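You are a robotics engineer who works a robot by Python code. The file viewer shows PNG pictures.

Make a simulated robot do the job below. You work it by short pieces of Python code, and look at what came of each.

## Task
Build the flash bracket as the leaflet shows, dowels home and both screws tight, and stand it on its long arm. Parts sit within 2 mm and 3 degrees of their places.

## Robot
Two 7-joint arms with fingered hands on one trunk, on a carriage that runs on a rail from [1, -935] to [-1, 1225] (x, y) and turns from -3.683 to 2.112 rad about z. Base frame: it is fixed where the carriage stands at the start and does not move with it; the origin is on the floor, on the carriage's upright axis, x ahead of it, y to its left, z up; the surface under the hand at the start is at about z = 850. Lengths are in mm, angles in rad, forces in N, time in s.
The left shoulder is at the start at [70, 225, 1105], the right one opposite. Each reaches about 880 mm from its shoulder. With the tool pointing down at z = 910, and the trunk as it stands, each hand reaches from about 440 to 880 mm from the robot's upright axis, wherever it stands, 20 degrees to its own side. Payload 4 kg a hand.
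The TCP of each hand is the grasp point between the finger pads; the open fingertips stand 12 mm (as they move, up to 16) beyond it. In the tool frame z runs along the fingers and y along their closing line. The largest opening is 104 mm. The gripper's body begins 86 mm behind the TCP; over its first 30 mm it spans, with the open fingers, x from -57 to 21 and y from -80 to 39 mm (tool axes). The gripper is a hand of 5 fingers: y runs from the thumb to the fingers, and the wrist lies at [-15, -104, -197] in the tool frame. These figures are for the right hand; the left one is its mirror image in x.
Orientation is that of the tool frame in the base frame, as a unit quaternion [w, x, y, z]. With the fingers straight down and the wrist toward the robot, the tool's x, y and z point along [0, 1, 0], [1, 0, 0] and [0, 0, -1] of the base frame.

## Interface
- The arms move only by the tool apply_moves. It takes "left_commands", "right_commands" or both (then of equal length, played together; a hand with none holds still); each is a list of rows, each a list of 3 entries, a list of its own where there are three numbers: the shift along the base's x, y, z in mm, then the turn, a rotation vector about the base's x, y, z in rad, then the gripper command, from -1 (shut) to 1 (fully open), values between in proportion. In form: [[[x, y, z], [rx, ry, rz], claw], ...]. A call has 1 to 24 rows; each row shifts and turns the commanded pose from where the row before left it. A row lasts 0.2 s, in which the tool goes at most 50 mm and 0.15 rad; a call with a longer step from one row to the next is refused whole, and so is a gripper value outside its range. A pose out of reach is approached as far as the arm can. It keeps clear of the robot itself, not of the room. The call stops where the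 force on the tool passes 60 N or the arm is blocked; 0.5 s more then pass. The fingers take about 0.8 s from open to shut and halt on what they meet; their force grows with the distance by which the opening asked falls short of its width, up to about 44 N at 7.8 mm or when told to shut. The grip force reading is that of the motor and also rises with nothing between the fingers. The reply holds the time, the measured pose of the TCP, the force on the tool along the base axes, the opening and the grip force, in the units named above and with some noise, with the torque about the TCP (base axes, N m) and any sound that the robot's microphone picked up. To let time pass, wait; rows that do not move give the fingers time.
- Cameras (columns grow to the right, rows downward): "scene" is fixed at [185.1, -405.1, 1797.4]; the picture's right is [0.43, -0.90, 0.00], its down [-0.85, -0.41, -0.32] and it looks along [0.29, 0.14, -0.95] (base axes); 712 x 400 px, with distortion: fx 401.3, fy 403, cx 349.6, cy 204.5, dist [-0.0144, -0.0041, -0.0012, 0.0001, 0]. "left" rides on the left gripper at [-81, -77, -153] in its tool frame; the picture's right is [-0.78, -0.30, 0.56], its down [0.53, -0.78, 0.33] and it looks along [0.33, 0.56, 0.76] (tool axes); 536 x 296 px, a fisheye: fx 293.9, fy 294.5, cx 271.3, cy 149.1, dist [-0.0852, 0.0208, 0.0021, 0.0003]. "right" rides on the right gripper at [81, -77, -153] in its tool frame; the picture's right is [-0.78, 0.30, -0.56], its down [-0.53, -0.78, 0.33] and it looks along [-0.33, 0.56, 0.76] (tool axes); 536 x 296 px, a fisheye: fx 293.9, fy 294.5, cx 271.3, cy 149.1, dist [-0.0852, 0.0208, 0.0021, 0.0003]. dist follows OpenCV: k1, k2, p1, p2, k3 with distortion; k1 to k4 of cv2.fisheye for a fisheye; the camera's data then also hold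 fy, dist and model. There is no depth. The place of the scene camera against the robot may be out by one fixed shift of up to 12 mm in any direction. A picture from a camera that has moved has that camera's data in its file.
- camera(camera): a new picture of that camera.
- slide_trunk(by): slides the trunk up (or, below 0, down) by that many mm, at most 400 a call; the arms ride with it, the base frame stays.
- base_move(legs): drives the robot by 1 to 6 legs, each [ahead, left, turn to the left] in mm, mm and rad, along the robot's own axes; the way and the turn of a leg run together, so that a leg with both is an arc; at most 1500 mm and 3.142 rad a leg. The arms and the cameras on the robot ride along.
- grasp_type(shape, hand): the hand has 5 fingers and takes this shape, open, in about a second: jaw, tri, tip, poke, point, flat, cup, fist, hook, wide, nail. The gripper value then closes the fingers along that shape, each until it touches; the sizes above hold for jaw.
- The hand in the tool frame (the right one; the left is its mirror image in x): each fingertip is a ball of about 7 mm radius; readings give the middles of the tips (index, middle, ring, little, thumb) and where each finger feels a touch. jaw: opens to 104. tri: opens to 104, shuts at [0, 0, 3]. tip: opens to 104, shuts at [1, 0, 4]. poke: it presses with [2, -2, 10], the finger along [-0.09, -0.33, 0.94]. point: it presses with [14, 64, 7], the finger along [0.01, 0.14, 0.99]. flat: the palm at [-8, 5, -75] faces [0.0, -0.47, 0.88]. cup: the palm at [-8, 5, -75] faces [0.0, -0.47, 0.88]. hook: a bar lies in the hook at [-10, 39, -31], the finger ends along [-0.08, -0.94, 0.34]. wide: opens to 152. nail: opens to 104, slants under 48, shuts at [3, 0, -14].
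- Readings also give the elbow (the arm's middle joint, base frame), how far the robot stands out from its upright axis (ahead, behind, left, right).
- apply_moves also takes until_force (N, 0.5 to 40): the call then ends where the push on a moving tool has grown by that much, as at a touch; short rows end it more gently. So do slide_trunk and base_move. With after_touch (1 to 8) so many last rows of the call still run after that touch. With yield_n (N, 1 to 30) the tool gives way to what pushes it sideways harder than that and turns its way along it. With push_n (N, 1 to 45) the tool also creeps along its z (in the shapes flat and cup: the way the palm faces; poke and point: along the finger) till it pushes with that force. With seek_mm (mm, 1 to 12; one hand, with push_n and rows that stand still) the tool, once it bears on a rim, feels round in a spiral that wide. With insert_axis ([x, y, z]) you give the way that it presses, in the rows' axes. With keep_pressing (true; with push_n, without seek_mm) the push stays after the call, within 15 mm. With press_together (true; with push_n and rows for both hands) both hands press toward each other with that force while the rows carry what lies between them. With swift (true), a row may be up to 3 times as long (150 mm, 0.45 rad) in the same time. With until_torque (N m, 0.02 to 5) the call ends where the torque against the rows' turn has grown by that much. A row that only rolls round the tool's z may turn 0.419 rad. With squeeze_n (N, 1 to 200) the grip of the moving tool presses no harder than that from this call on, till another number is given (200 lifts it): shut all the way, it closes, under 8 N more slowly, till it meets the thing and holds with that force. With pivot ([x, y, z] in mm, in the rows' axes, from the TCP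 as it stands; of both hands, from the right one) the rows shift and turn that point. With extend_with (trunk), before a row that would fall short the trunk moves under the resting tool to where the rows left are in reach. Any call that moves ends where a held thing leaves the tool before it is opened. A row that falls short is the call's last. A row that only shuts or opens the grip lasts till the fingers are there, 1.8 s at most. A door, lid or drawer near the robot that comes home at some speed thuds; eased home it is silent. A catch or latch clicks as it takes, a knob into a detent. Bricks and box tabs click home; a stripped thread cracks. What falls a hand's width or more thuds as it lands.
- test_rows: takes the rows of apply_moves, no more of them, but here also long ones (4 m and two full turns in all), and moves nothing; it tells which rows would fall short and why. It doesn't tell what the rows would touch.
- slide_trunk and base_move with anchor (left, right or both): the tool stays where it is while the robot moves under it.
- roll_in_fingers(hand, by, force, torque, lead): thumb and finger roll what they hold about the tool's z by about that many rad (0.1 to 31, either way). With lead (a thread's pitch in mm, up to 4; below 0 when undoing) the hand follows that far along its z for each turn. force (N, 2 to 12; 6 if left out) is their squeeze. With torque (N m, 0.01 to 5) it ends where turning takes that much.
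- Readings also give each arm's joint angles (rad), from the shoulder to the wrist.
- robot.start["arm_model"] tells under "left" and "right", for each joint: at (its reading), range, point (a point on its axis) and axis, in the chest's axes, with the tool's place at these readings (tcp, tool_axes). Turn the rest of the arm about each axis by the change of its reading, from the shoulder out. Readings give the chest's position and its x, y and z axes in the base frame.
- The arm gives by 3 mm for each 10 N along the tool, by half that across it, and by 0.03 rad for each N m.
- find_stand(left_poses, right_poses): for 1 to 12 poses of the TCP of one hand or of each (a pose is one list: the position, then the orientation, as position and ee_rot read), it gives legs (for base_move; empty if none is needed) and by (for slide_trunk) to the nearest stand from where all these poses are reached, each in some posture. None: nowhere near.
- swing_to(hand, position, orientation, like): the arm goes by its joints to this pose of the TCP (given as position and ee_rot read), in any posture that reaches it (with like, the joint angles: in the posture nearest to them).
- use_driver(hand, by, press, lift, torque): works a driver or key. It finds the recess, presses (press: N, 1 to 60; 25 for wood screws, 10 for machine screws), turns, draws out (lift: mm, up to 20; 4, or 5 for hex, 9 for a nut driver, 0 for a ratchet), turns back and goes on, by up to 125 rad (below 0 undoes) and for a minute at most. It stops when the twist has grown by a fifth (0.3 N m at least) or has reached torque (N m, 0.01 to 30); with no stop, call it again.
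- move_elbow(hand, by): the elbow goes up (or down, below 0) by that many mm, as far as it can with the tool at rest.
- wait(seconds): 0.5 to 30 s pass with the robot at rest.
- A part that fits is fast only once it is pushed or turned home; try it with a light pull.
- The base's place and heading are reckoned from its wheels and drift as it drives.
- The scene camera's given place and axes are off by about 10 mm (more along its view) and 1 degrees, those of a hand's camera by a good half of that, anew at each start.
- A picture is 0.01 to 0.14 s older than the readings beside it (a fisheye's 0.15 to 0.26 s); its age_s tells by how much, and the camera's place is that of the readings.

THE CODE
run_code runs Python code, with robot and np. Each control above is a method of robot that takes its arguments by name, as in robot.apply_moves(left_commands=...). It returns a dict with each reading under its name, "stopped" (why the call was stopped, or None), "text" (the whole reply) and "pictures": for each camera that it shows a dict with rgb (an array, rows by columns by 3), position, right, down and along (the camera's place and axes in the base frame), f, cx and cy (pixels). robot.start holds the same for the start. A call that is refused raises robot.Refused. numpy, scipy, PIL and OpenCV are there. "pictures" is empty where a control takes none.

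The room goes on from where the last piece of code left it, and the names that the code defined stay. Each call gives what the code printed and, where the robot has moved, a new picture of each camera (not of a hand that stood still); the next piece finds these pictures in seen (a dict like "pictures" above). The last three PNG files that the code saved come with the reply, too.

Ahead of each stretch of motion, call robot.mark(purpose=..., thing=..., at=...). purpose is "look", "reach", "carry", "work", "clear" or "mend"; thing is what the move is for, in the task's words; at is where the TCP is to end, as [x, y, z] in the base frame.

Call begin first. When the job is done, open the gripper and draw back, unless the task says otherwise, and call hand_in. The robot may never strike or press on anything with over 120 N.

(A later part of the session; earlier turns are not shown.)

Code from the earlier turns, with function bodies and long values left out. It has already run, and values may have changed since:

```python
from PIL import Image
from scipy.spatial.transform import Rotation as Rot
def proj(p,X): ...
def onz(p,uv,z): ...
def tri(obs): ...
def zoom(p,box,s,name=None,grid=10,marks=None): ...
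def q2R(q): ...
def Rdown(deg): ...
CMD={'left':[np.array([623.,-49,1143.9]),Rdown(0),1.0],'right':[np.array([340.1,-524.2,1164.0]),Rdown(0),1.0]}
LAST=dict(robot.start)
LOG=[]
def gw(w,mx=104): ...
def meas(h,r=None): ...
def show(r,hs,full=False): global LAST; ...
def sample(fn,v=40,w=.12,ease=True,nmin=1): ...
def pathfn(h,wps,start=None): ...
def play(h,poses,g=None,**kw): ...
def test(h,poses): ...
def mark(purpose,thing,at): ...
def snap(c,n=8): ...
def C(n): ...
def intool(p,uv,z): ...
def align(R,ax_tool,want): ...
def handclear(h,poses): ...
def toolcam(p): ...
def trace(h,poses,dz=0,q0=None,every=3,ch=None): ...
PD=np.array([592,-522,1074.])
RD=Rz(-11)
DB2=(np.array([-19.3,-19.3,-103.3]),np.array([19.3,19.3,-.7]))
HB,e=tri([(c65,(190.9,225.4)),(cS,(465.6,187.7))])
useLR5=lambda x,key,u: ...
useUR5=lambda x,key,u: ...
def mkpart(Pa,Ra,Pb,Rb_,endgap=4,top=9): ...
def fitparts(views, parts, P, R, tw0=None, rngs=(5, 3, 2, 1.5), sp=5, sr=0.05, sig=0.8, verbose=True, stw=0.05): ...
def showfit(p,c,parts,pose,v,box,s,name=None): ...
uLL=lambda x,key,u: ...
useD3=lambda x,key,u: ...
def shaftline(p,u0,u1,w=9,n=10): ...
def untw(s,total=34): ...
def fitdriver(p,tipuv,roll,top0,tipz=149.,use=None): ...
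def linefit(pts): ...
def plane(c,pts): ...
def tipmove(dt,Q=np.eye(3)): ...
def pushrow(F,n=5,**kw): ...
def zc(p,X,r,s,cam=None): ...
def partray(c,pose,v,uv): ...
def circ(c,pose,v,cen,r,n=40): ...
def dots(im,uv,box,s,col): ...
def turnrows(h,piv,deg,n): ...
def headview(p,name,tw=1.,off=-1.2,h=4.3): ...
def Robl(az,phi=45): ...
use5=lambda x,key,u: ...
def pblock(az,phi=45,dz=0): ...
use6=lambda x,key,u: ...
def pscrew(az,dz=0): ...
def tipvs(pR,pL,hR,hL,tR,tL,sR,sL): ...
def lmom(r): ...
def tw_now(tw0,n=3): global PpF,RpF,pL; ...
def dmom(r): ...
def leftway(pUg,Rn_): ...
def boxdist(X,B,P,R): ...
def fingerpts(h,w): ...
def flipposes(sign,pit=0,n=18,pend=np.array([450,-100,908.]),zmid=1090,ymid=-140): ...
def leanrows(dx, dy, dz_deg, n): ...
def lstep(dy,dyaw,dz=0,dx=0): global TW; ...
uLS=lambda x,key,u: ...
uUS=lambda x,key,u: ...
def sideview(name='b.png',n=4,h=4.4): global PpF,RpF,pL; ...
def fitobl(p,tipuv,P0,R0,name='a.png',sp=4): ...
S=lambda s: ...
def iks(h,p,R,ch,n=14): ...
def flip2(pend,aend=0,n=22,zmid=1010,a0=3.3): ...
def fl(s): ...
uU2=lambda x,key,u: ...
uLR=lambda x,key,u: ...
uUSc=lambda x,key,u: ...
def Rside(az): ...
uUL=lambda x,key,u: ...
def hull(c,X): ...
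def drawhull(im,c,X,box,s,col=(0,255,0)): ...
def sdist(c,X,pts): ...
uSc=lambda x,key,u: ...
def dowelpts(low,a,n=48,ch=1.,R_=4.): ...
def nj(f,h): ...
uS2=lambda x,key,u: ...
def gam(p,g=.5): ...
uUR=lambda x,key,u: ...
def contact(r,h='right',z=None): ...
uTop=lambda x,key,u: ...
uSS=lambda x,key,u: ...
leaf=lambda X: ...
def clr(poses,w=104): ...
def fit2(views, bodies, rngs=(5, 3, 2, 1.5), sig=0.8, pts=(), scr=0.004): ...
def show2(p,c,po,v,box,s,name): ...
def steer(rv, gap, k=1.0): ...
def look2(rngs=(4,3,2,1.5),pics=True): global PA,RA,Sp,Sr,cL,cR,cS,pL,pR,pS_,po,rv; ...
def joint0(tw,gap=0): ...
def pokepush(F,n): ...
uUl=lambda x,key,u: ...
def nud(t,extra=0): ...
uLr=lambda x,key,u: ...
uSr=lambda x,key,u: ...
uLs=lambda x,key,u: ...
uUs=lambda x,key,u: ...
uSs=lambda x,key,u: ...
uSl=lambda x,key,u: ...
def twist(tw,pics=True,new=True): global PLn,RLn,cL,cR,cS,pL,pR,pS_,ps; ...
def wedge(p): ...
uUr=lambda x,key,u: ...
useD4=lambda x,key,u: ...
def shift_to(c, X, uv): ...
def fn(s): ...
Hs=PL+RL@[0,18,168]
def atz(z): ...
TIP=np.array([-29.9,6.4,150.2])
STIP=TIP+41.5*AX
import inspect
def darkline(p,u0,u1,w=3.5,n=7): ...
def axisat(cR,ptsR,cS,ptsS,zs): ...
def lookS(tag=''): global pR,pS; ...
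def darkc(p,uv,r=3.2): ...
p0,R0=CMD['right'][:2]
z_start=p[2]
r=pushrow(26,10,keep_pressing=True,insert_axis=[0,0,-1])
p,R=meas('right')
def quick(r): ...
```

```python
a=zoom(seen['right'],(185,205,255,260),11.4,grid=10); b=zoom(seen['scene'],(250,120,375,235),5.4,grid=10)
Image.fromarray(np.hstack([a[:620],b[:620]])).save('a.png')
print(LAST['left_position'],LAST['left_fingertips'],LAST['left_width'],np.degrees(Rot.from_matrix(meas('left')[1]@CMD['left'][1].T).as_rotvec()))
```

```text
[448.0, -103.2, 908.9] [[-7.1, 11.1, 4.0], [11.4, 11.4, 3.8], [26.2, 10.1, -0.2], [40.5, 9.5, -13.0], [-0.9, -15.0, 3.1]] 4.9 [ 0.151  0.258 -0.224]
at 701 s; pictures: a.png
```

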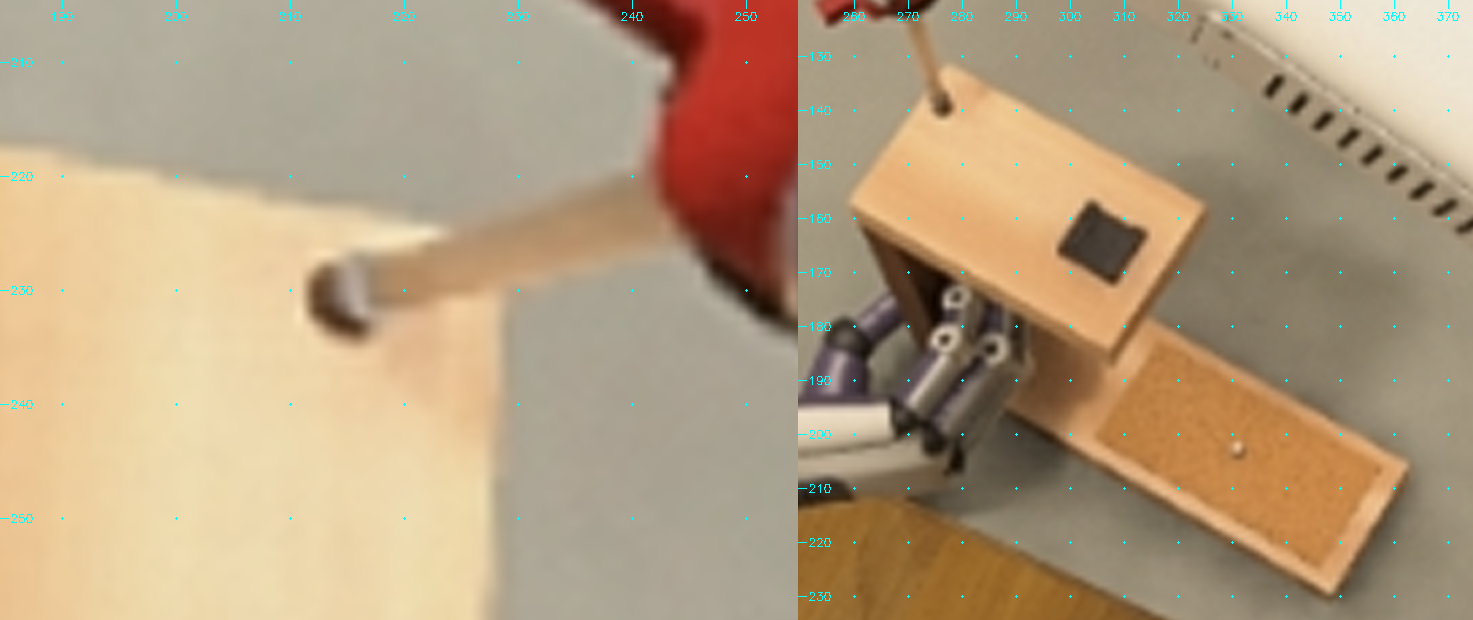

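```python
r=pushrow(33,10,keep_pressing=True,insert_axis=[0,0,-1])
p,R=meas('right'); print(p+R@STIP-Hs, p[2]-z_start, r['left_fingertips'])
```

```text
t 704.8 stopped: None ["right joints allow a turn about the tool's z of: [3.142, -2.967]"]
  right [ 442.8 -107.1 1182.5] d [ -5.3  -1.1 -24.9] drot [ 0.12 -1.68  0.63] F [-2.2, -2.9, 27.8] T [-0.35, -0.32, 0.56] w 22.0 gf 44.1
    q [1.641, 0.527, -1.278, 1.963, 1.583, -1.194, 0.33] elb [371.0, -519.9, 1285.8] {'right_mean force': [-2.98, -3.2, 26.64], 'right_still pressing with': 33, 'right_fingertips': [[5.6, -1.5, -3.3], [-13.4, 34.6, 4.8], [-27.3, 31.8, 0.2], [-46.5, 19.5, -12.1], [-3.0, -16.3, 2.2]], 'right_touch': [[0.9, -0.8, -1.2], [-12.0, 30.0, 5.3], [-30.0, 28.7, -68.8], [-41.7, 19.0, -11.8], [-4.2, -12.1, 1.7]]}
  left F [2.9, 5.6, -2.6] T [0.16, 0.03, -0.3]
[  4.218  -2.458 -45.462] -24.90000000000009 [[-5.7, 9.6, 4.1], [12.5, 11.1, 4.1], [27.0, 10.0, -0.4], [41.8, 10.5, -13.1], [-0.6, -16.2, 3.6]]
at 705 s; pictures: scene, right
```

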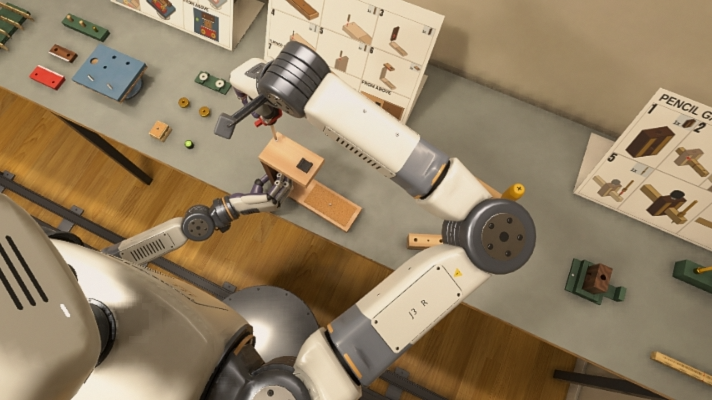

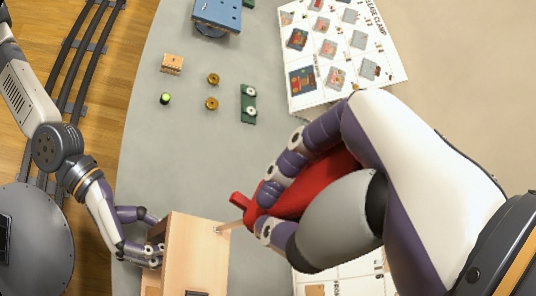

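```python
r=pushrow(39,6,keep_pressing=True,insert_axis=[0,0,-1])
p,R=meas('right'); print(p+R@STIP-Hs, p[2]-z_start, r['left_fingertips'])
print([l for l in r['text'].split('\n') if 'sound' in l or 'click' in l])
```

```text
t 706.8 stopped: None ["right joints allow a turn about the tool's z of: [3.142, -2.967]", 'heard: click']
  right [ 442.3 -105.8 1184. ] d [ -5.8   0.2 -23.4] drot [ 0.16 -2.04  0.74] F [-2.4, -5.5, 34.9] T [-0.38, -0.42, 0.64] w 22.0 gf 44.4
    q [1.637, 0.529, -1.279, 1.969, 1.573, -1.189, 0.328] elb [373.5, -517.7, 1283.5] {'right_mean force': [-2.73, -4.49, 33.76], 'right_still pressing with': 39, 'right_fingertips': [[4.9, -1.4, -3.1], [-11.9, 33.5, 5.4], [-27.3, 31.8, 0.2], [-46.5, 19.5, -12.1], [-5.6, -16.9, 2.1]], 'right_touch': [[-0.2, -3.6, -3.0], [-12.1, 28.3, 5.4], [-30.3, 28.3, -68.8], [-42.1, 19.9, -12.5], [-4.6, -12.1, 1.0]]}
  left F [4.6, 8.5, -2.5] T [0.03, 0.01, -0.49]
[  4.932  -0.956 -43.779] -23.40000000000009 [[-5.7, 9.6, 4.1], [12.3, 10.0, 2.9], [27.5, 9.2, -1.5], [41.8, 10.5, -13.1], [-0.6, -16.2, 3.6]]
['heard: click']
at 707 s; pictures: scene
```

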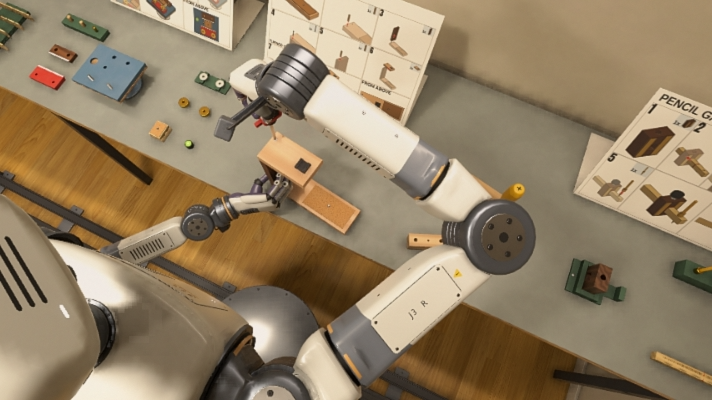

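```python
pR=snap('right',3); pS=snap('scene',2)
a=zoom(pR,(190,205,250,255),12.4,grid=10); b=zoom(pS,(250,120,375,240),5.2,grid=10)
Image.fromarray(np.hstack([a[:620],b[:620]])).save('a.png')
# how the first screw was unloaded
for L in LOG:
    if 'click' in L['text']: print(L['t'],L['right_position'],L['right_force'],L['right_ft_torque'])
i=[k for k,L in enumerate(LOG) if 'click' in L['text']][-2]
for L in LOG[i-1:i+5]: print(L['t'],L['right_position'],L['right_force'],L['right_ft_torque'],L['right_fingertips'],L['stopped'])
```

```text
327.4 [439.6, -193.2, 1167.1] [-2.6, 0.0, 33.0] [-0.28, -0.09, 0.45]
369.3 [447.2, -187.7, 1174.2] [-0.7, 4.4, 27.5] [0.35, -0.12, 0.7]
422.2 [442.8, -206.2, 1163.2] [-3.8, 3.3, 34.1] [0.53, 0.04, 0.73]
706.8 [442.3, -105.8, 1184.0] [-2.4, -5.5, 34.9] [-0.38, -0.42, 0.64]
418.4 [445.2, -206.4, 1170.5] [-2.6, 2.7, 23.6] [0.41, 0.03, 0.56] [[12.0, 15.6, 2.4], [-11.0, 19.4, 2.8], [-25.7, 23.0, 0.0], [-41.8, 23.5, -12.3], [-17.3, -30.4, 0.5]] None
422.2 [442.8, -206.2, 1163.2] [-3.8, 3.3, 34.1] [0.53, 0.04, 0.73] [[11.7, 14.6, 2.0], [-10.9, 21.2, 2.6], [-27.0, 23.9, -0.3], [-43.5, 25.6, -13.2], [-18.3, -29.7, 1.0]] None
423.5 [446.3, -208.7, 1164.5] [-2.9, 1.7, 33.2] [0.29, -0.11, -0.26] [[10.5, 16.1, 3.6], [-11.6, 21.2, 3.0], [-28.2, 22.3, 0.3], [-43.5, 25.6, -13.2], [-18.3, -29.7, 1.0]] None
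426.5 [450.3, -210.1, 1190.1] [-0.2, 0.2, -2.4] [-0.04, 0.02, 0.02] [[7.2, 20.7, 4.0], [-11.1, 23.1, 3.9], [-26.8, 23.9, 0.1], [-42.0, 24.0, -12.3], [-15.5, -29.6, 1.7]] None
430.2 [579.9, -521.1, 1079.8] [-0.6, -0.3, -3.3] [0.0, 0.03, 0.05] [[6.8, 19.4, 2.9], [-11.1, 23.1, 3.9], [-27.4, 24.9, -0.2], [-43.2, 25.1, -11.4], [-17.7, -28.3, 1.8]] None
432.2 [584.1, -516.0, 1076.7] [-0.3, -0.3, -3.2] [0.04, 0.0, 0.03] [[7.6, 19.3, 3.3], [-11.3, 22.7, 4.2], [-27.4, 24.9, -0.2], [-43.5, 25.6, -13.3], [-17.0, -29.0, 0.6]] None
at 707 s; pictures: a.png
```

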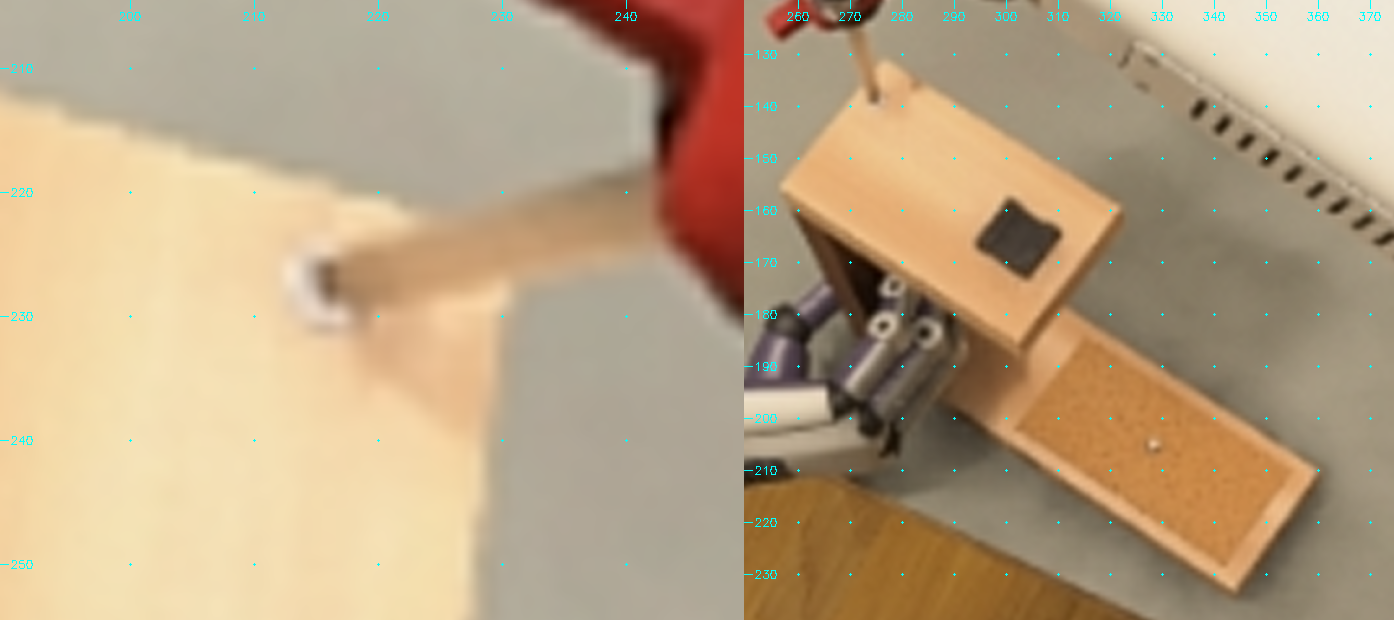

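```python
p,R=meas('right'); p0,R0=CMD['right'][:2]
piv=np.array([p0[0],p0[1],0])+np.array([*(R0@TIP)[:2],0])
mark('clear','driver',p+[0,0,30])
r=play('right',turnrows('right',piv,7,3),push_n=30,keep_pressing=True,insert_axis=[0,0,-1])
print(r['left_force'],r['left_ft_torque'])
```

```text
t 707.8 stopped: None ["right joints allow a turn about the tool's z of: [3.316, -2.967]"]
  right [ 444.9 -109.5 1181.4] d [ -3.4  -0.8 -26. ] drot [ 0.53 -1.57 -0.08] F [-2.6, -2.8, 26.3] T [-0.15, -0.17, 0.07] w 22.0 gf 43.6
    q [1.611, 0.531, -1.253, 1.929, 1.656, -1.197, 0.169] elb [375.1, -520.8, 1275.1] {'right_still pressing with': 30, 'right_fingertips': [[4.9, -1.4, -3.1], [-13.6, 32.8, 4.7], [-27.3, 31.8, 0.2], [-46.7, 18.1, -13.1], [-3.8, -16.4, 1.7]], 'right_touch': [[0.8, -2.9, 0.1], [-13.0, 29.6, 5.1], [-30.1, 27.3, -69.6], [-42.5, 18.0, -12.0], [-4.0, -11.4, 1.6]]}
[3.3, 3.9, -3.4] [0.08, 0.03, -0.13]
at 708 s; pictures: scene, right
```

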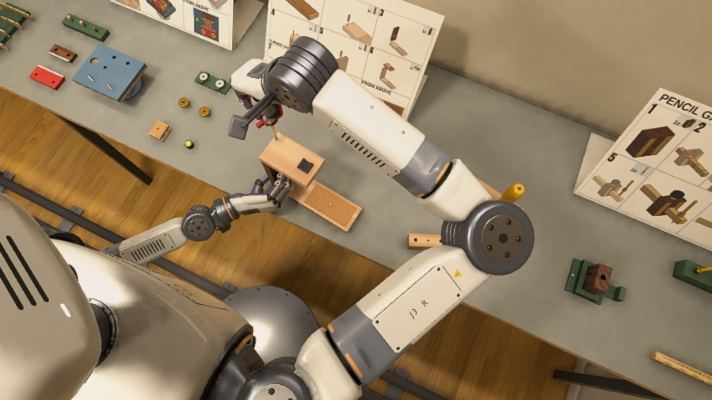

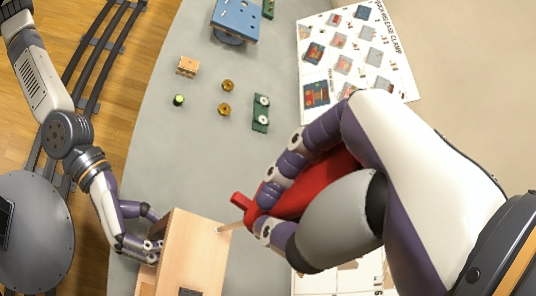

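```python
print(DB2)
for L in LOG:
    if 428<L['t']<450: 
        R=q2R(L['right_ee_rot']); print(L['t'],L['right_position'],np.degrees(np.arctan2(R[1,1],R[0,1])).round(1),R[:,2].round(3),L['right_force'],L['right_width'],L['right_joint angles'],L['stopped'])
s0=robot.start['pictures']['scene']
pS=snap('scene',6); pR=snap('right',6)
a=zoom(s0,(430,150,560,270),6,grid=10); b=zoom(pS,(215,70,315,170),7.2,grid=10)
Image.fromarray(np.hstack([a[:720],b[:720]])).save('a.png')
```

```text
(array([ -19.3,  -19.3, -103.3]), array([19.3, 19.3, -0.7]))
430.2 [579.9, -521.1, 1079.8] 75.9 [ 0.678 -0.167 -0.716] [-0.6, -0.3, -3.3] 29.1 [1.079, 1.438, -1.11, 1.862, 1.745, -0.616, -1.309] None
432.2 [584.1, -516.0, 1076.7] 75.8 [ 0.699 -0.132 -0.703] [-0.3, -0.3, -3.2] 29.2 [1.047, 1.44, -1.112, 1.855, 1.815, -0.543, -1.365] None
434.1 [584.2, -515.9, 1060.7] 75.8 [ 0.691 -0.127 -0.712] [0.0, -0.3, -2.3] 29.9 [1.016, 1.429, -1.117, 1.841, 1.826, -0.52, -1.388] stopped in row 7 (right hand): the force on the tool changed by as much as was asked; the commanded pose now lies on the row's line, as far along as the tool got
438.0 [582.3, -514.5, 1007.8] 75.7 [ 0.695 -0.13  -0.707] [-0.6, -0.4, -1.0] 29.9 [0.906, 1.401, -1.145, 1.808, 1.859, -0.398, -1.497] stopped in row 16 (right hand): the force on the tool changed by as much as was asked; the commanded pose now lies on the row's line, as far along as the tool got
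440.1 [583.5, -515.9, 1006.7] 75.7 [ 0.69  -0.131 -0.712] [0.1, -0.1, -0.4] 67.9 [0.911, 1.396, -1.147, 1.805, 1.845, -0.408, -1.482] None
442.9 [508.7, -451.7, 1070.6] 72.5 [-0.004  0.001 -1.   ] [-0.1, 0.9, 0.6] 68.6 [1.152, 1.204, -1.011, 1.712, 1.918, -1.307, -0.831] None
446.9 [508.5, -451.7, 1070.7] 72.5 [-0.002  0.    -1.   ] [0.0, 0.4, 0.7] 68.6 [1.152, 1.204, -1.011, 1.712, 1.918, -1.307, -0.831] None
at 708 s; pictures: a.png
```

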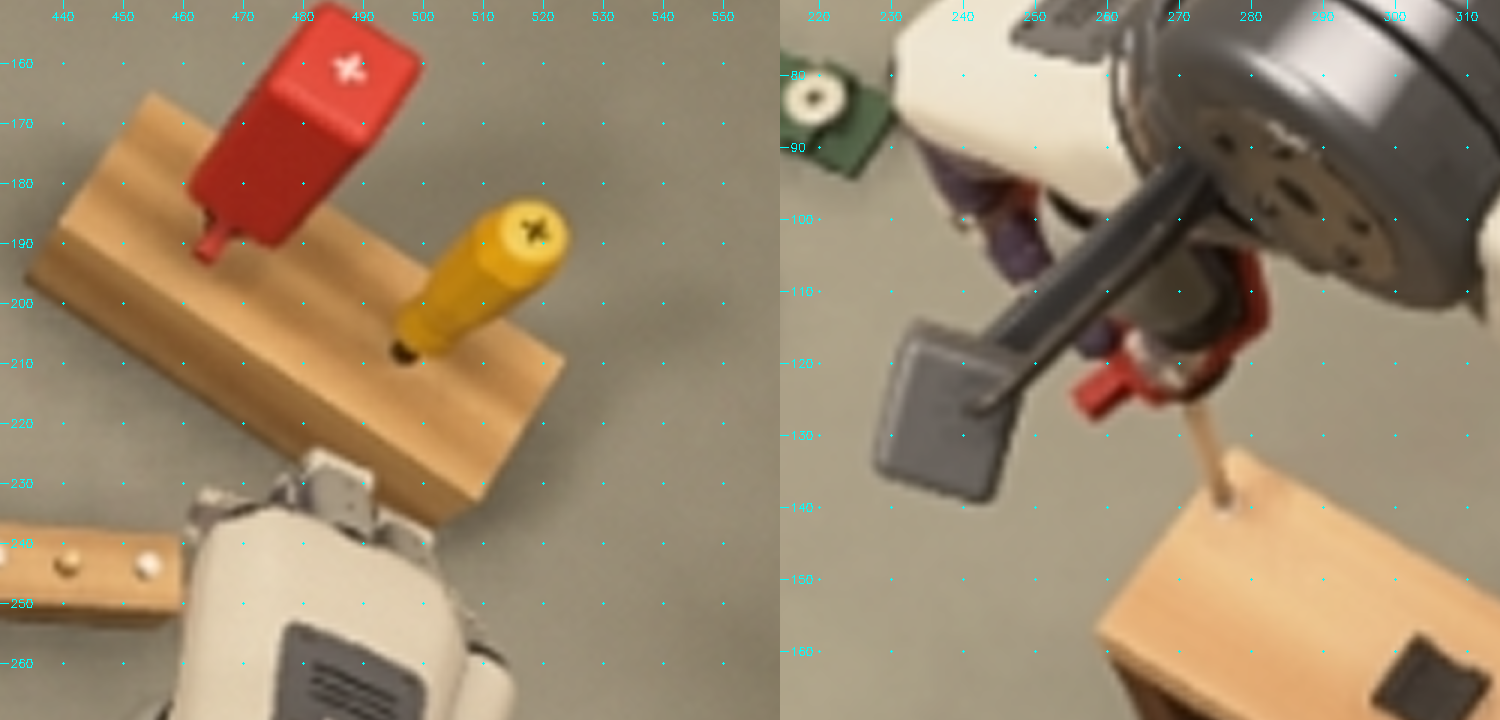

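```python
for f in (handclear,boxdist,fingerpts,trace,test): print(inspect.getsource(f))
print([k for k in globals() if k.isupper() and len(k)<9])
for L in LOG:
    if L['t']>540 and L['right_position'][1]<-480: 
        R=q2R(L['right_ee_rot']); print(L['t'],L['right_position'],np.degrees(np.arctan2(R[1,1],R[0,1])).round(1),R[:,2].round(3),L['right_width'],L['right_joint angles'],L['right_elbow'],L['right_fingertips'][4])
a=zoom(pR,(200,160,300,260),8,grid=10); Image.fromarray(a).save('a.png')
```

```text
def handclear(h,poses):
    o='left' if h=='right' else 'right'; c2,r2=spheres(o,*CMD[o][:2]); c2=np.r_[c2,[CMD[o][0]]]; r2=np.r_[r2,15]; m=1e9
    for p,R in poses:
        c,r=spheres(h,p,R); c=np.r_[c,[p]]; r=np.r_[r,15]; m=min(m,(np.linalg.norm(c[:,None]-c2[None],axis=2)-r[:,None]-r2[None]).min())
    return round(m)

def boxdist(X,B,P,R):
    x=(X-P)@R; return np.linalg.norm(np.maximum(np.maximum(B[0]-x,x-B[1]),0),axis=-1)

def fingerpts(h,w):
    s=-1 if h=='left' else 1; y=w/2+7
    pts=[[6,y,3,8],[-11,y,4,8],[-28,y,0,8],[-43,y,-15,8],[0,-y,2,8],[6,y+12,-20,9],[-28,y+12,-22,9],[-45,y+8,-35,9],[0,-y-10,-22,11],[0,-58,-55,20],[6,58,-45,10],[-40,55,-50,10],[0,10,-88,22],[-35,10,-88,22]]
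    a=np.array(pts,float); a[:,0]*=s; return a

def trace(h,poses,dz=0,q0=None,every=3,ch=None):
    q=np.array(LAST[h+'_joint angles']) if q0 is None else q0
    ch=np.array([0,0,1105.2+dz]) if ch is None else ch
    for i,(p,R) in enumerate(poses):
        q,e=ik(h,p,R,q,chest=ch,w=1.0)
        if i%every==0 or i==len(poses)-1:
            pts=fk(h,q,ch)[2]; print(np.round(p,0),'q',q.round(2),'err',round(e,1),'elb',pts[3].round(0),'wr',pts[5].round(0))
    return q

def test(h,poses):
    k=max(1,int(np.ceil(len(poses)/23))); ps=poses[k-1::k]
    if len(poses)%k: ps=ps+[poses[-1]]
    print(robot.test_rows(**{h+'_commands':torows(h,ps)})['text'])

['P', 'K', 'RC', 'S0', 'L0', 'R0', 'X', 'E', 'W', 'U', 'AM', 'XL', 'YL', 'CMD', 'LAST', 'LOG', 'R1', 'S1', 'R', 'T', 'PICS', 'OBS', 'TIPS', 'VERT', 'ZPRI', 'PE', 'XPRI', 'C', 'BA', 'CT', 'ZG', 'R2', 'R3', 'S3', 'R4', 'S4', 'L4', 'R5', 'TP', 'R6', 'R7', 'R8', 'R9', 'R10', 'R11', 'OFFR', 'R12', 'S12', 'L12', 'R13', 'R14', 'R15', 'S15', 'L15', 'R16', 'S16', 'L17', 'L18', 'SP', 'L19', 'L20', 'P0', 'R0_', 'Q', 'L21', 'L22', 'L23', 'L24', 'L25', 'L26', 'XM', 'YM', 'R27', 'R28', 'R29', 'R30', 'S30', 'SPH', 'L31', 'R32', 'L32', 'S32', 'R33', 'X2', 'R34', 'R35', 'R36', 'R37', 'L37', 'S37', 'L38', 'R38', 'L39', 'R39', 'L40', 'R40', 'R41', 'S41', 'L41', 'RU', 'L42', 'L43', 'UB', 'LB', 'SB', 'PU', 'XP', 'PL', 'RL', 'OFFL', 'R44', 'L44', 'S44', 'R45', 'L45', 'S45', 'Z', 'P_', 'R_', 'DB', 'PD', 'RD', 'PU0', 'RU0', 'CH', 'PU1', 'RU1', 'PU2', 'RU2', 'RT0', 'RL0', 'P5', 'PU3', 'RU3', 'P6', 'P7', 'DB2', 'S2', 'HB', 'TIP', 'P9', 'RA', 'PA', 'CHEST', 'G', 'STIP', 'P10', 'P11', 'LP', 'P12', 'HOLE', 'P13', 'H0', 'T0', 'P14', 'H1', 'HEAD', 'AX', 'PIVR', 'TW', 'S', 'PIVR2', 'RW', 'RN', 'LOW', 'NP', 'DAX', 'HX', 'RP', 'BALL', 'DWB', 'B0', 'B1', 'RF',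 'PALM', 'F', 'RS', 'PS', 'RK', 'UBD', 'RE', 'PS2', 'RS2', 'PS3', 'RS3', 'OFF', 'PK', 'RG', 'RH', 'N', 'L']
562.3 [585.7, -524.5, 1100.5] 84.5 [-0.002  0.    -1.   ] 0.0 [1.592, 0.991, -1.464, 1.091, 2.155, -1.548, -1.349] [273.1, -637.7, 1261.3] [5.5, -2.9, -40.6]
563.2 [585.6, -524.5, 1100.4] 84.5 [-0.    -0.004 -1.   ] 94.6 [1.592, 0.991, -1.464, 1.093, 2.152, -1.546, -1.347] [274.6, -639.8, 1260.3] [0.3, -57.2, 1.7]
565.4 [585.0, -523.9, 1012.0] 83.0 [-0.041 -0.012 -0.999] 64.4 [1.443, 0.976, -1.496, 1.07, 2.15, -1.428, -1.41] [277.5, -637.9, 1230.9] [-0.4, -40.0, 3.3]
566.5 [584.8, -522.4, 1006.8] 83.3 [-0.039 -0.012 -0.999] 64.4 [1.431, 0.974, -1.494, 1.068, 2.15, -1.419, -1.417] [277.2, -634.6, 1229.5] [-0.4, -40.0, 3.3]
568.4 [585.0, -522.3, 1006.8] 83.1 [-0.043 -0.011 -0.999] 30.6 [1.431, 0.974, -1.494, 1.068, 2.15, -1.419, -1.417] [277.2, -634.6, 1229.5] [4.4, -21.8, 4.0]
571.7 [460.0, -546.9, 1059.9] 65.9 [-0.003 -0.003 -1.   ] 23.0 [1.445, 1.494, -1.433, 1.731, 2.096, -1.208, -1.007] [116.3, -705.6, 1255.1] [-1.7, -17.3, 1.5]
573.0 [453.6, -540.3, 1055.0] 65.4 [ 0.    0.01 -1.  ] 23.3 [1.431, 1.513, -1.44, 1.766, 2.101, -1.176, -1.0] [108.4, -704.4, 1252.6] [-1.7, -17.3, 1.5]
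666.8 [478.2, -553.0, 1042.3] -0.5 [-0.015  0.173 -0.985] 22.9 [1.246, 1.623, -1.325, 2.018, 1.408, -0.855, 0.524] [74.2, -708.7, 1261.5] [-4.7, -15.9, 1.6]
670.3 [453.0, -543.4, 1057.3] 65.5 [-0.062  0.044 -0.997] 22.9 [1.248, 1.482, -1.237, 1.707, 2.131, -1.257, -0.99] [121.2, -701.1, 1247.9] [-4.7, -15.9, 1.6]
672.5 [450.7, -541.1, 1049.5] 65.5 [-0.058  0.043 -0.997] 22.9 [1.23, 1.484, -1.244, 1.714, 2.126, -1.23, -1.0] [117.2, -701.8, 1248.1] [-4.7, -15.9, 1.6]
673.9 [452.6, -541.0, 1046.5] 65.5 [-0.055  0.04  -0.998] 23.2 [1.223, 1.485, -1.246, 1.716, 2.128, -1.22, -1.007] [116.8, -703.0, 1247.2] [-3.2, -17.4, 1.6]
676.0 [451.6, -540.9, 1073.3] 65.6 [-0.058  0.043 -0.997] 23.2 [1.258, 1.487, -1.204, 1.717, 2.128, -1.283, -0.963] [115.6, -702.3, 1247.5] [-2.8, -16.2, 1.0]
at 708 s; pictures: a.png
```

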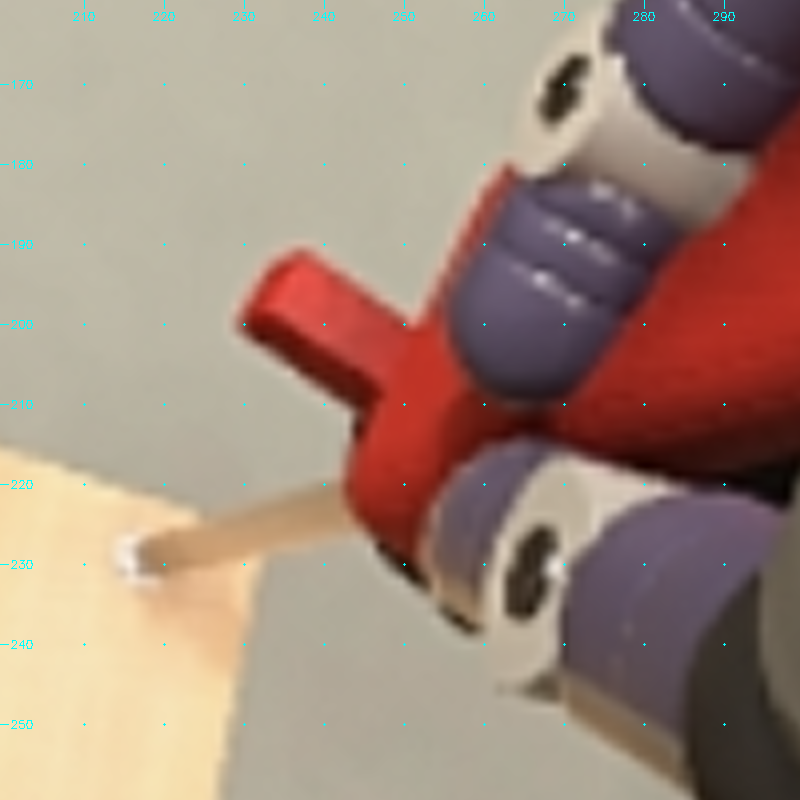

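```python
tc=toolcam(pR)
for z in (20,30,40):
    for e in ([(229.6,199.3),(245,210.3)],[(237.5,190.7),(251,200.3)]):
        X=intool(pR,e,z); d=X[0]-X[1]; print(z,X.round(1).tolist(),np.degrees(np.arctan2(d[1],d[0])).round(1))
print('tip',intool(pR,[(217.2,229.2)],149.5))
sr=shaftline(pR,(222,228),(239,223.3),6,8); print([(a.round(1),round(b,1)) for a,b in sr])
p,R=meas('right'); print(p,np.degrees(np.arctan2(R[1,1],R[0,1])), R[:,2], p+R@TIP-Hs)
print(np.degrees(np.arctan2(RD[1,:2],RD[0,:2])),PD, HB if 'HB' in globals() else '')
```

```text
20 [[18.4, -4.8, 20.0], [5.3, -6.0, 20.0]] 5.3
20 [[15.6, 3.6, 20.0], [3.9, 2.7, 20.0]] 4.4
30 [[14.9, -0.6, 30.0], [1.1, -1.9, 30.0]] 5.3
30 [[12.0, 8.3, 30.0], [-0.4, 7.3, 30.0]] 4.4
40 [[11.4, 3.6, 40.0], [-3.2, 2.3, 40.0]] 5.3
40 [[8.4, 13.0, 40.0], [-4.7, 12.0, 40.0]] 4.4
tip [[-26.972   9.979 149.5  ]]
[(array([222. , 228.1]), np.float64(5.2)), (array([224.6, 228. ]), np.float64(5.2)), (array([227., 227.]), np.float64(5.5)), (array([229.4, 226.5]), np.float64(6.1)), (array([231.7, 225.4]), np.float64(5.8)), (array([234.2, 224.8]), np.float64(5.5)), (array([236.7, 224.3]), np.float64(6.3)), (array([239. , 223.4]), np.float64(6.2))]
[ 444.9 -109.5 1181.4] 72.94065622241766 [-0.026  0.044 -0.999] [ 4.718 -1.428 -5.103]
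[-11.  79.] [ 592. -522. 1074.] [ 595.373 -522.636  911.93 ]
at 708 s; pictures: none, as the robot has not moved
```

```python
TIP=np.array([-27,9.6,149.8]); AX=np.array([-.04,.003,1.]); AX/=np.linalg.norm(AX)
p,R=meas('right'); CMD['right'][0]=np.array([CMD['right'][0][0],CMD['right'][0][1],p[2]-16.5])
p0,R0=CMD['right'][:2]
RB=Rdown(83.5); RB=align(RB,AX,[0,0,-1]); print(RB@AX,RB.round(3))
HBk=np.array([592.5,-523,918.5]); pb=HBk+[0,0,14]-RB@TIP+[2,1,0]; print(pb)
wps=[(p0+[0,0,22],R0),(p0+[0,0,52],R0),([475,-215,1232],R0),([545,-440,1190],RB),(pb+[0,3,35],RB),(pb,RB)]
fn=pathfn('right',wps)
# slow while unloading, quicker in the air
up=[(p0+[0,0,z],R0) for z in (6,13,20,29,42)]
fn=pathfn('right',[(p0+[3,-8,62],R0)]+wps[2:],start=(p0+[0,0,42],R0)); ps=up+sample(fn,38,.1)
for q,Rq in ps[::2]: print((q+Rq@TIP).round(0),end=' ')
print(len(ps)); test('right',ps)
```

```text
[-0.  0. -1.] [[-0.993  0.113 -0.04 ]
 [ 0.113  0.994  0.002]
 [ 0.04  -0.003 -0.999]]
[ 572.609 -528.714 1083.288]
[ 469. -102. 1020.] [ 469. -102. 1034.] [ 469. -102. 1056.] [ 479. -136. 1079.] [ 495. -206. 1081.] [ 515. -275. 1077.] [ 537. -343. 1065.] [ 559. -410. 1047.] [ 580. -473. 1020.] [ 594. -519.  968.] [ 594. -522.  932.] 21
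every row is in reach
right fingertips at the last pose, as now bent (base frame): [[565.0, -532.0, 1087.0], [587.0, -499.0, 1078.0], [601.0, -501.0, 1083.0], [619.0, -518.0, 1095.0], [572.0, -546.0, 1082.0]]
at 708 s; pictures: scene
```

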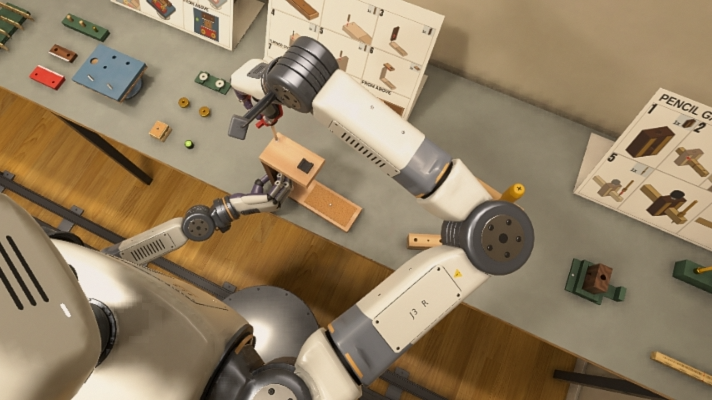

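```python
mark('carry','driver',pb-[0,0,78])
r=play('right',ps,squeeze_n=30)
pR=snap('right',6); pS=snap('scene',6)
p,R=meas('right'); tipw=p+R@TIP; print(tipw)
cR,cS=C(pR),C(pS); print(proj(cR,HBk),proj(cS,HBk),proj(cR,tipw),proj(cS,tipw))
a=zoom(pR,(180,195,260,265),9,grid=10); u=proj(cS,HBk)[0]; b=zoom(pS,(u[0]-35,u[1]-35,u[0]+35,u[1]+35),9,grid=10)
Image.fromarray(np.hstack([a[:620],b[:620]])).save('a.png')
Image.fromarray(zoom(pS,(240,110,380,245),6,grid=0)).save('b.png')
```

```text
t 712.6 stopped: None ["right joints allow a turn about the tool's z of: [4.363, -1.396]"]
  right [ 569.5 -530.1 1083.9] d [-3.1 -1.4  0.6] drot [-0.07  0.11 -0.27] F [-0.2, 0.1, -3.3] T [0.02, 0.07, -0.01] w 23.6 gf 29.5
    q [1.346, 1.002, -1.103, 1.136, 1.977, -1.642, -1.267] elb [264.0, -642.8, 1223.6] {'right_fingertips': [[5.5, -0.2, -1.6], [-11.3, 34.0, 5.4], [-27.3, 31.8, 0.2], [-47.4, 17.0, -12.1], [-1.2, -14.8, 2.1]], 'right_touch': [[2.1, -0.5, -1.9], [-12.0, 30.3, 5.7], [-27.8, 28.0, -0.4], [-43.4, 17.9, -12.9], [-3.0, -10.8, 2.0]]}
[ 591.121 -523.676  933.061]
[[214.006 230.772]] [[466.118 188.256]] [[217.309 229.608]] [[467.944 186.71 ]]
at 713 s; pictures: scene, right, a.png, b.png
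```

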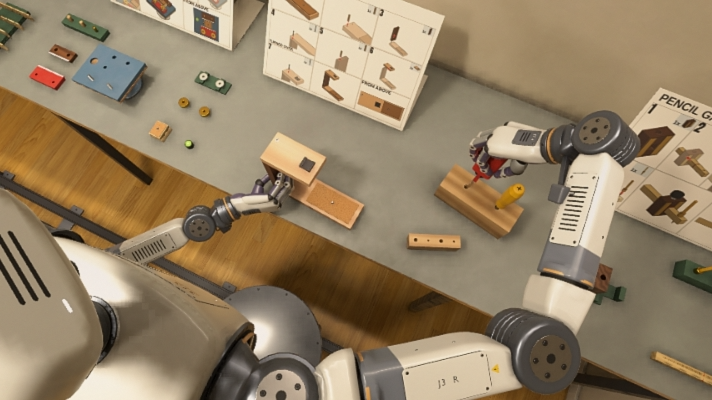

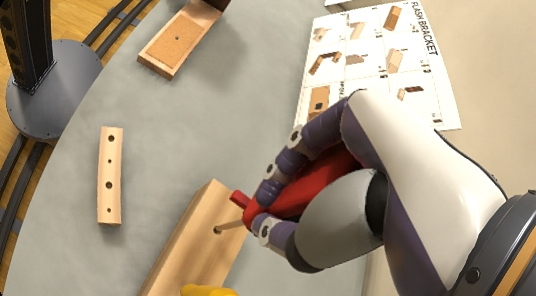

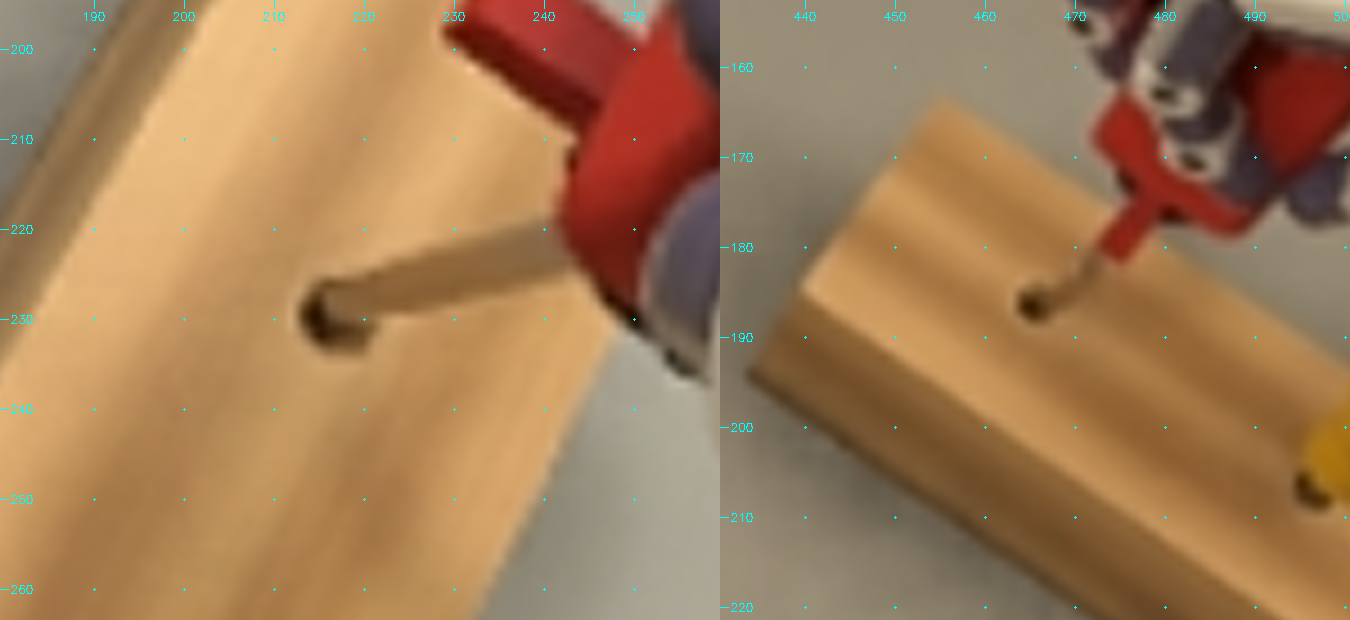

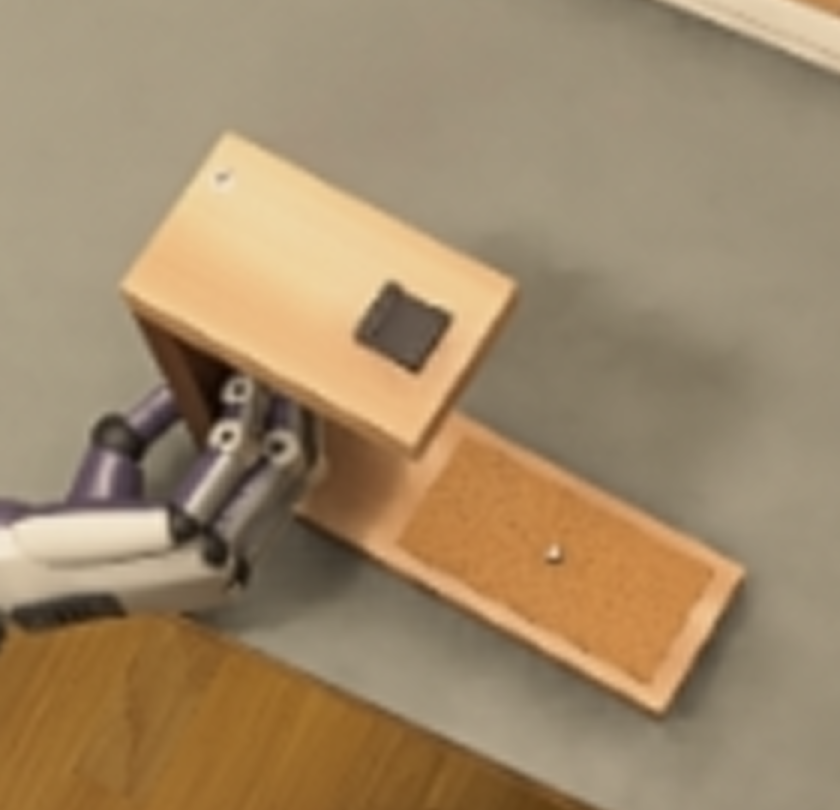

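```python
hr=np.array([217.2,229.7]); hs=np.array([465.9,186.3])
print(onz(cR,[hr],918.5),onz(cS,[hs],918.5),tri([(cR,hr),(cS,hs)]))
Hh=onz(cR,[hr],918.5)[0]; cS1=shift_to(cS,Hh,hs)
sr=shaftline(pR,(221,227.3),(239,222.3),6,8); print([(a.round(1),round(b,1)) for a,b in sr])
print(onz(cR,[(216.4,228.4)],tipw[2]),onz(cS1,[(467.3,186.2)],tipw[2]),tri([(cR,np.array((216.4,228.4))),(cS1,np.array((467.3,186.2)))]))
mk=[proj(cR,Hh+[0,0,h])[0] for h in [0,14,30,50,70]]; mk2=[proj(cS1,Hh+[0,0,h])[0] for h in [0,14,30,50,70]]
a=zoom(pR,(200,212,250,245),18,grid=0,marks=mk); b=zoom(pS,(455,170,485,196),23,grid=0,marks=mk2)
Image.fromarray(np.hstack([a[:590],b[:590]])).save('a.png')
```

```text
[[ 595.886 -520.343  918.5  ]] [[ 596.903 -520.822  918.5  ]] (array([ 595.571, -520.674,  920.519]), [array([ 0.3, -0. ]), array([-0. ,  0.2])])
[(array([220.9, 227.1]), np.float64(5.1)), (array([223.6, 226.5]), np.float64(6.1)), (array([226.2, 226.1]), np.float64(6.7)), (array([228.7, 225.2]), np.float64(6.8)), (array([231.3, 224.5]), np.float64(6.3)), (array([233.9, 224. ]), np.float64(7.0)), (array([236.5, 223.1]), np.float64(7.2)), (array([239.1, 222.6]), np.float64(6.7))]
[[ 589.71  -522.744  933.061]] [[ 590.645 -521.397  933.061]] (array([ 591.126, -521.89 ,  930.659]), [array([ 0.6, -0. ]), array([-0. ,  0.3])])
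at 713 s; pictures: a.png
```

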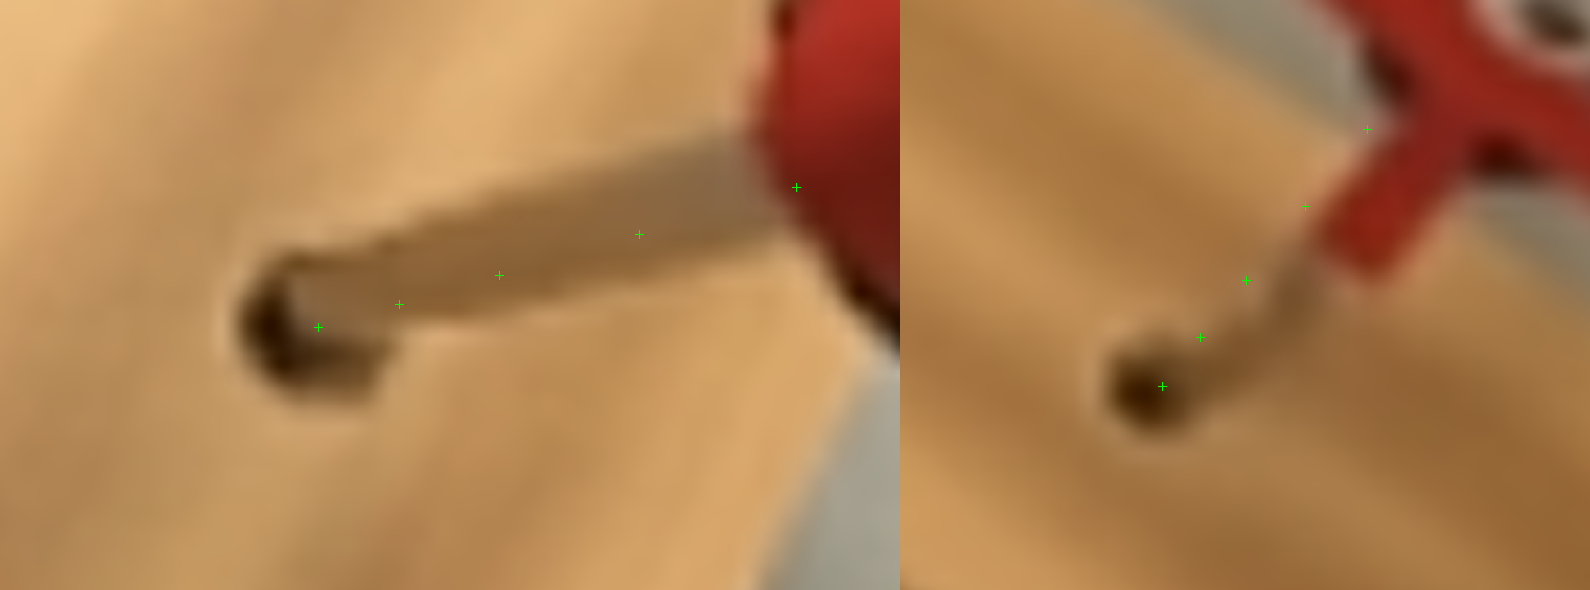

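```python
p0,R0=CMD['right'][:2]; d=np.array([5.6,2.1,0])
ps=[(p0+d*.55+[0,0,-1],R0),(p0+d+[0,0,-3],R0)]+[(p0+d+[0,0,-z],R0) for z in (6,10,14,18,23,28,33,38,43,48,53,58,63,68,72,76,79,82,85)]
r=play('right',ps,until_force=6)
p,R=meas('right'); print(p+R@TIP)
```

```text
t 717.4 stopped: stopped in row 21 (right hand): the force on the tool changed by as much as was asked; the commanded pose now lies on the row's line, as far along as the tool got ["right joints allow a turn about the tool's z of: [4.189, -1.571]", "stopped in row 21 (right hand): the force on the tool changed by as much as was asked; the commanded pose now lies on the row's line, as far along as the tool got"]
  right [ 576.3 -528.4 1006.4] d [-1.9 -1.8  8.1] drot [ 0.02 -0.24 -0.27] F [-0.1, -1.2, -1.0] T [-0.07, 0.05, 0.01] w 23.9 gf 30.3
    q [1.197, 0.976, -1.093, 1.101, 1.95, -1.527, -1.368] elb [264.7, -637.3, 1192.3] {'right_fingertips': [[4.7, -0.3, -3.2], [-11.3, 34.0, 5.4], [-27.3, 31.8, 0.2], [-47.3, 17.7, -11.9], [-3.5, -16.6, 2.3]], 'right_touch': [[1.0, -1.0, -0.5], [-11.6, 29.8, 6.1], [-27.4, 29.8, -0.6], [-42.5, 17.6, -11.7], [-3.9, -10.9, 1.7]]}
[ 598.842 -521.729  855.706]
at 717 s; pictures: scene, right
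```

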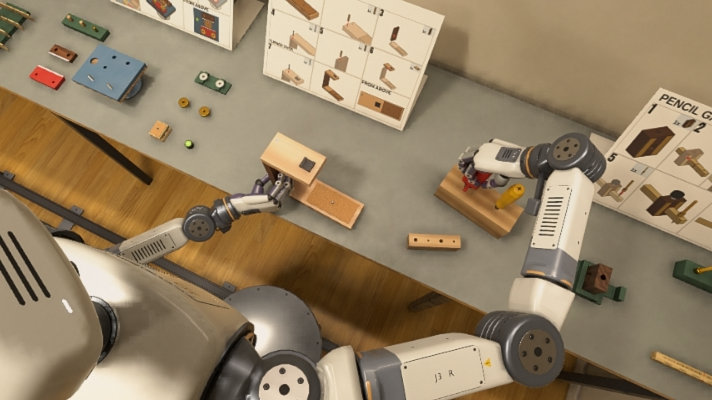

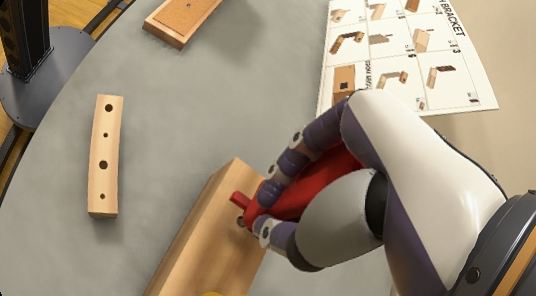

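```python
p,R=meas('right'); CMD['right'][0]=np.array([CMD['right'][0][0],CMD['right'][0][1],p[2]-.3])
p0,R0=CMD['right'][:2]; y=R0[:,1]
mark('clear','driver',p0+[-40,40,130])
ws=[22,27,33,41,51,63,63]; ss=[0,0,1,2.5,4.5,6,6]
rows=[[[float(a) for a in y*(s-s_)],[0,0,0],gw(w)] for w,s,s_ in zip(ws,ss,[0]+ss[:-1])]
r=robot.apply_moves(right_commands=rows); CMD['right']=[p0+y*6,R0,gw(63)]; show(r,['right'])
```

```text
t 719.2 stopped: None ["right joints allow a turn about the tool's z of: [4.189, -1.571]"]
  right [ 575.  -522.5 1005.4] d [-3.9 -1.8 -0.7] drot [ 0.02 -0.24 -0.27] F [-0.5, 0.6, 0.1] T [0.0, -0.01, -0.03] w 64.4 gf 0.0
    q [1.196, 0.97, -1.091, 1.114, 1.948, -1.52, -1.353] elb [265.9, -638.1, 1192.8] {'right_fingertips': [[5.7, 37.5, 3.4], [-10.7, 39.0, 3.8], [-26.1, 41.1, -0.2], [-42.6, 40.6, -11.3], [0.8, -38.6, 3.3]]}
at 719 s; pictures: scene, right
```

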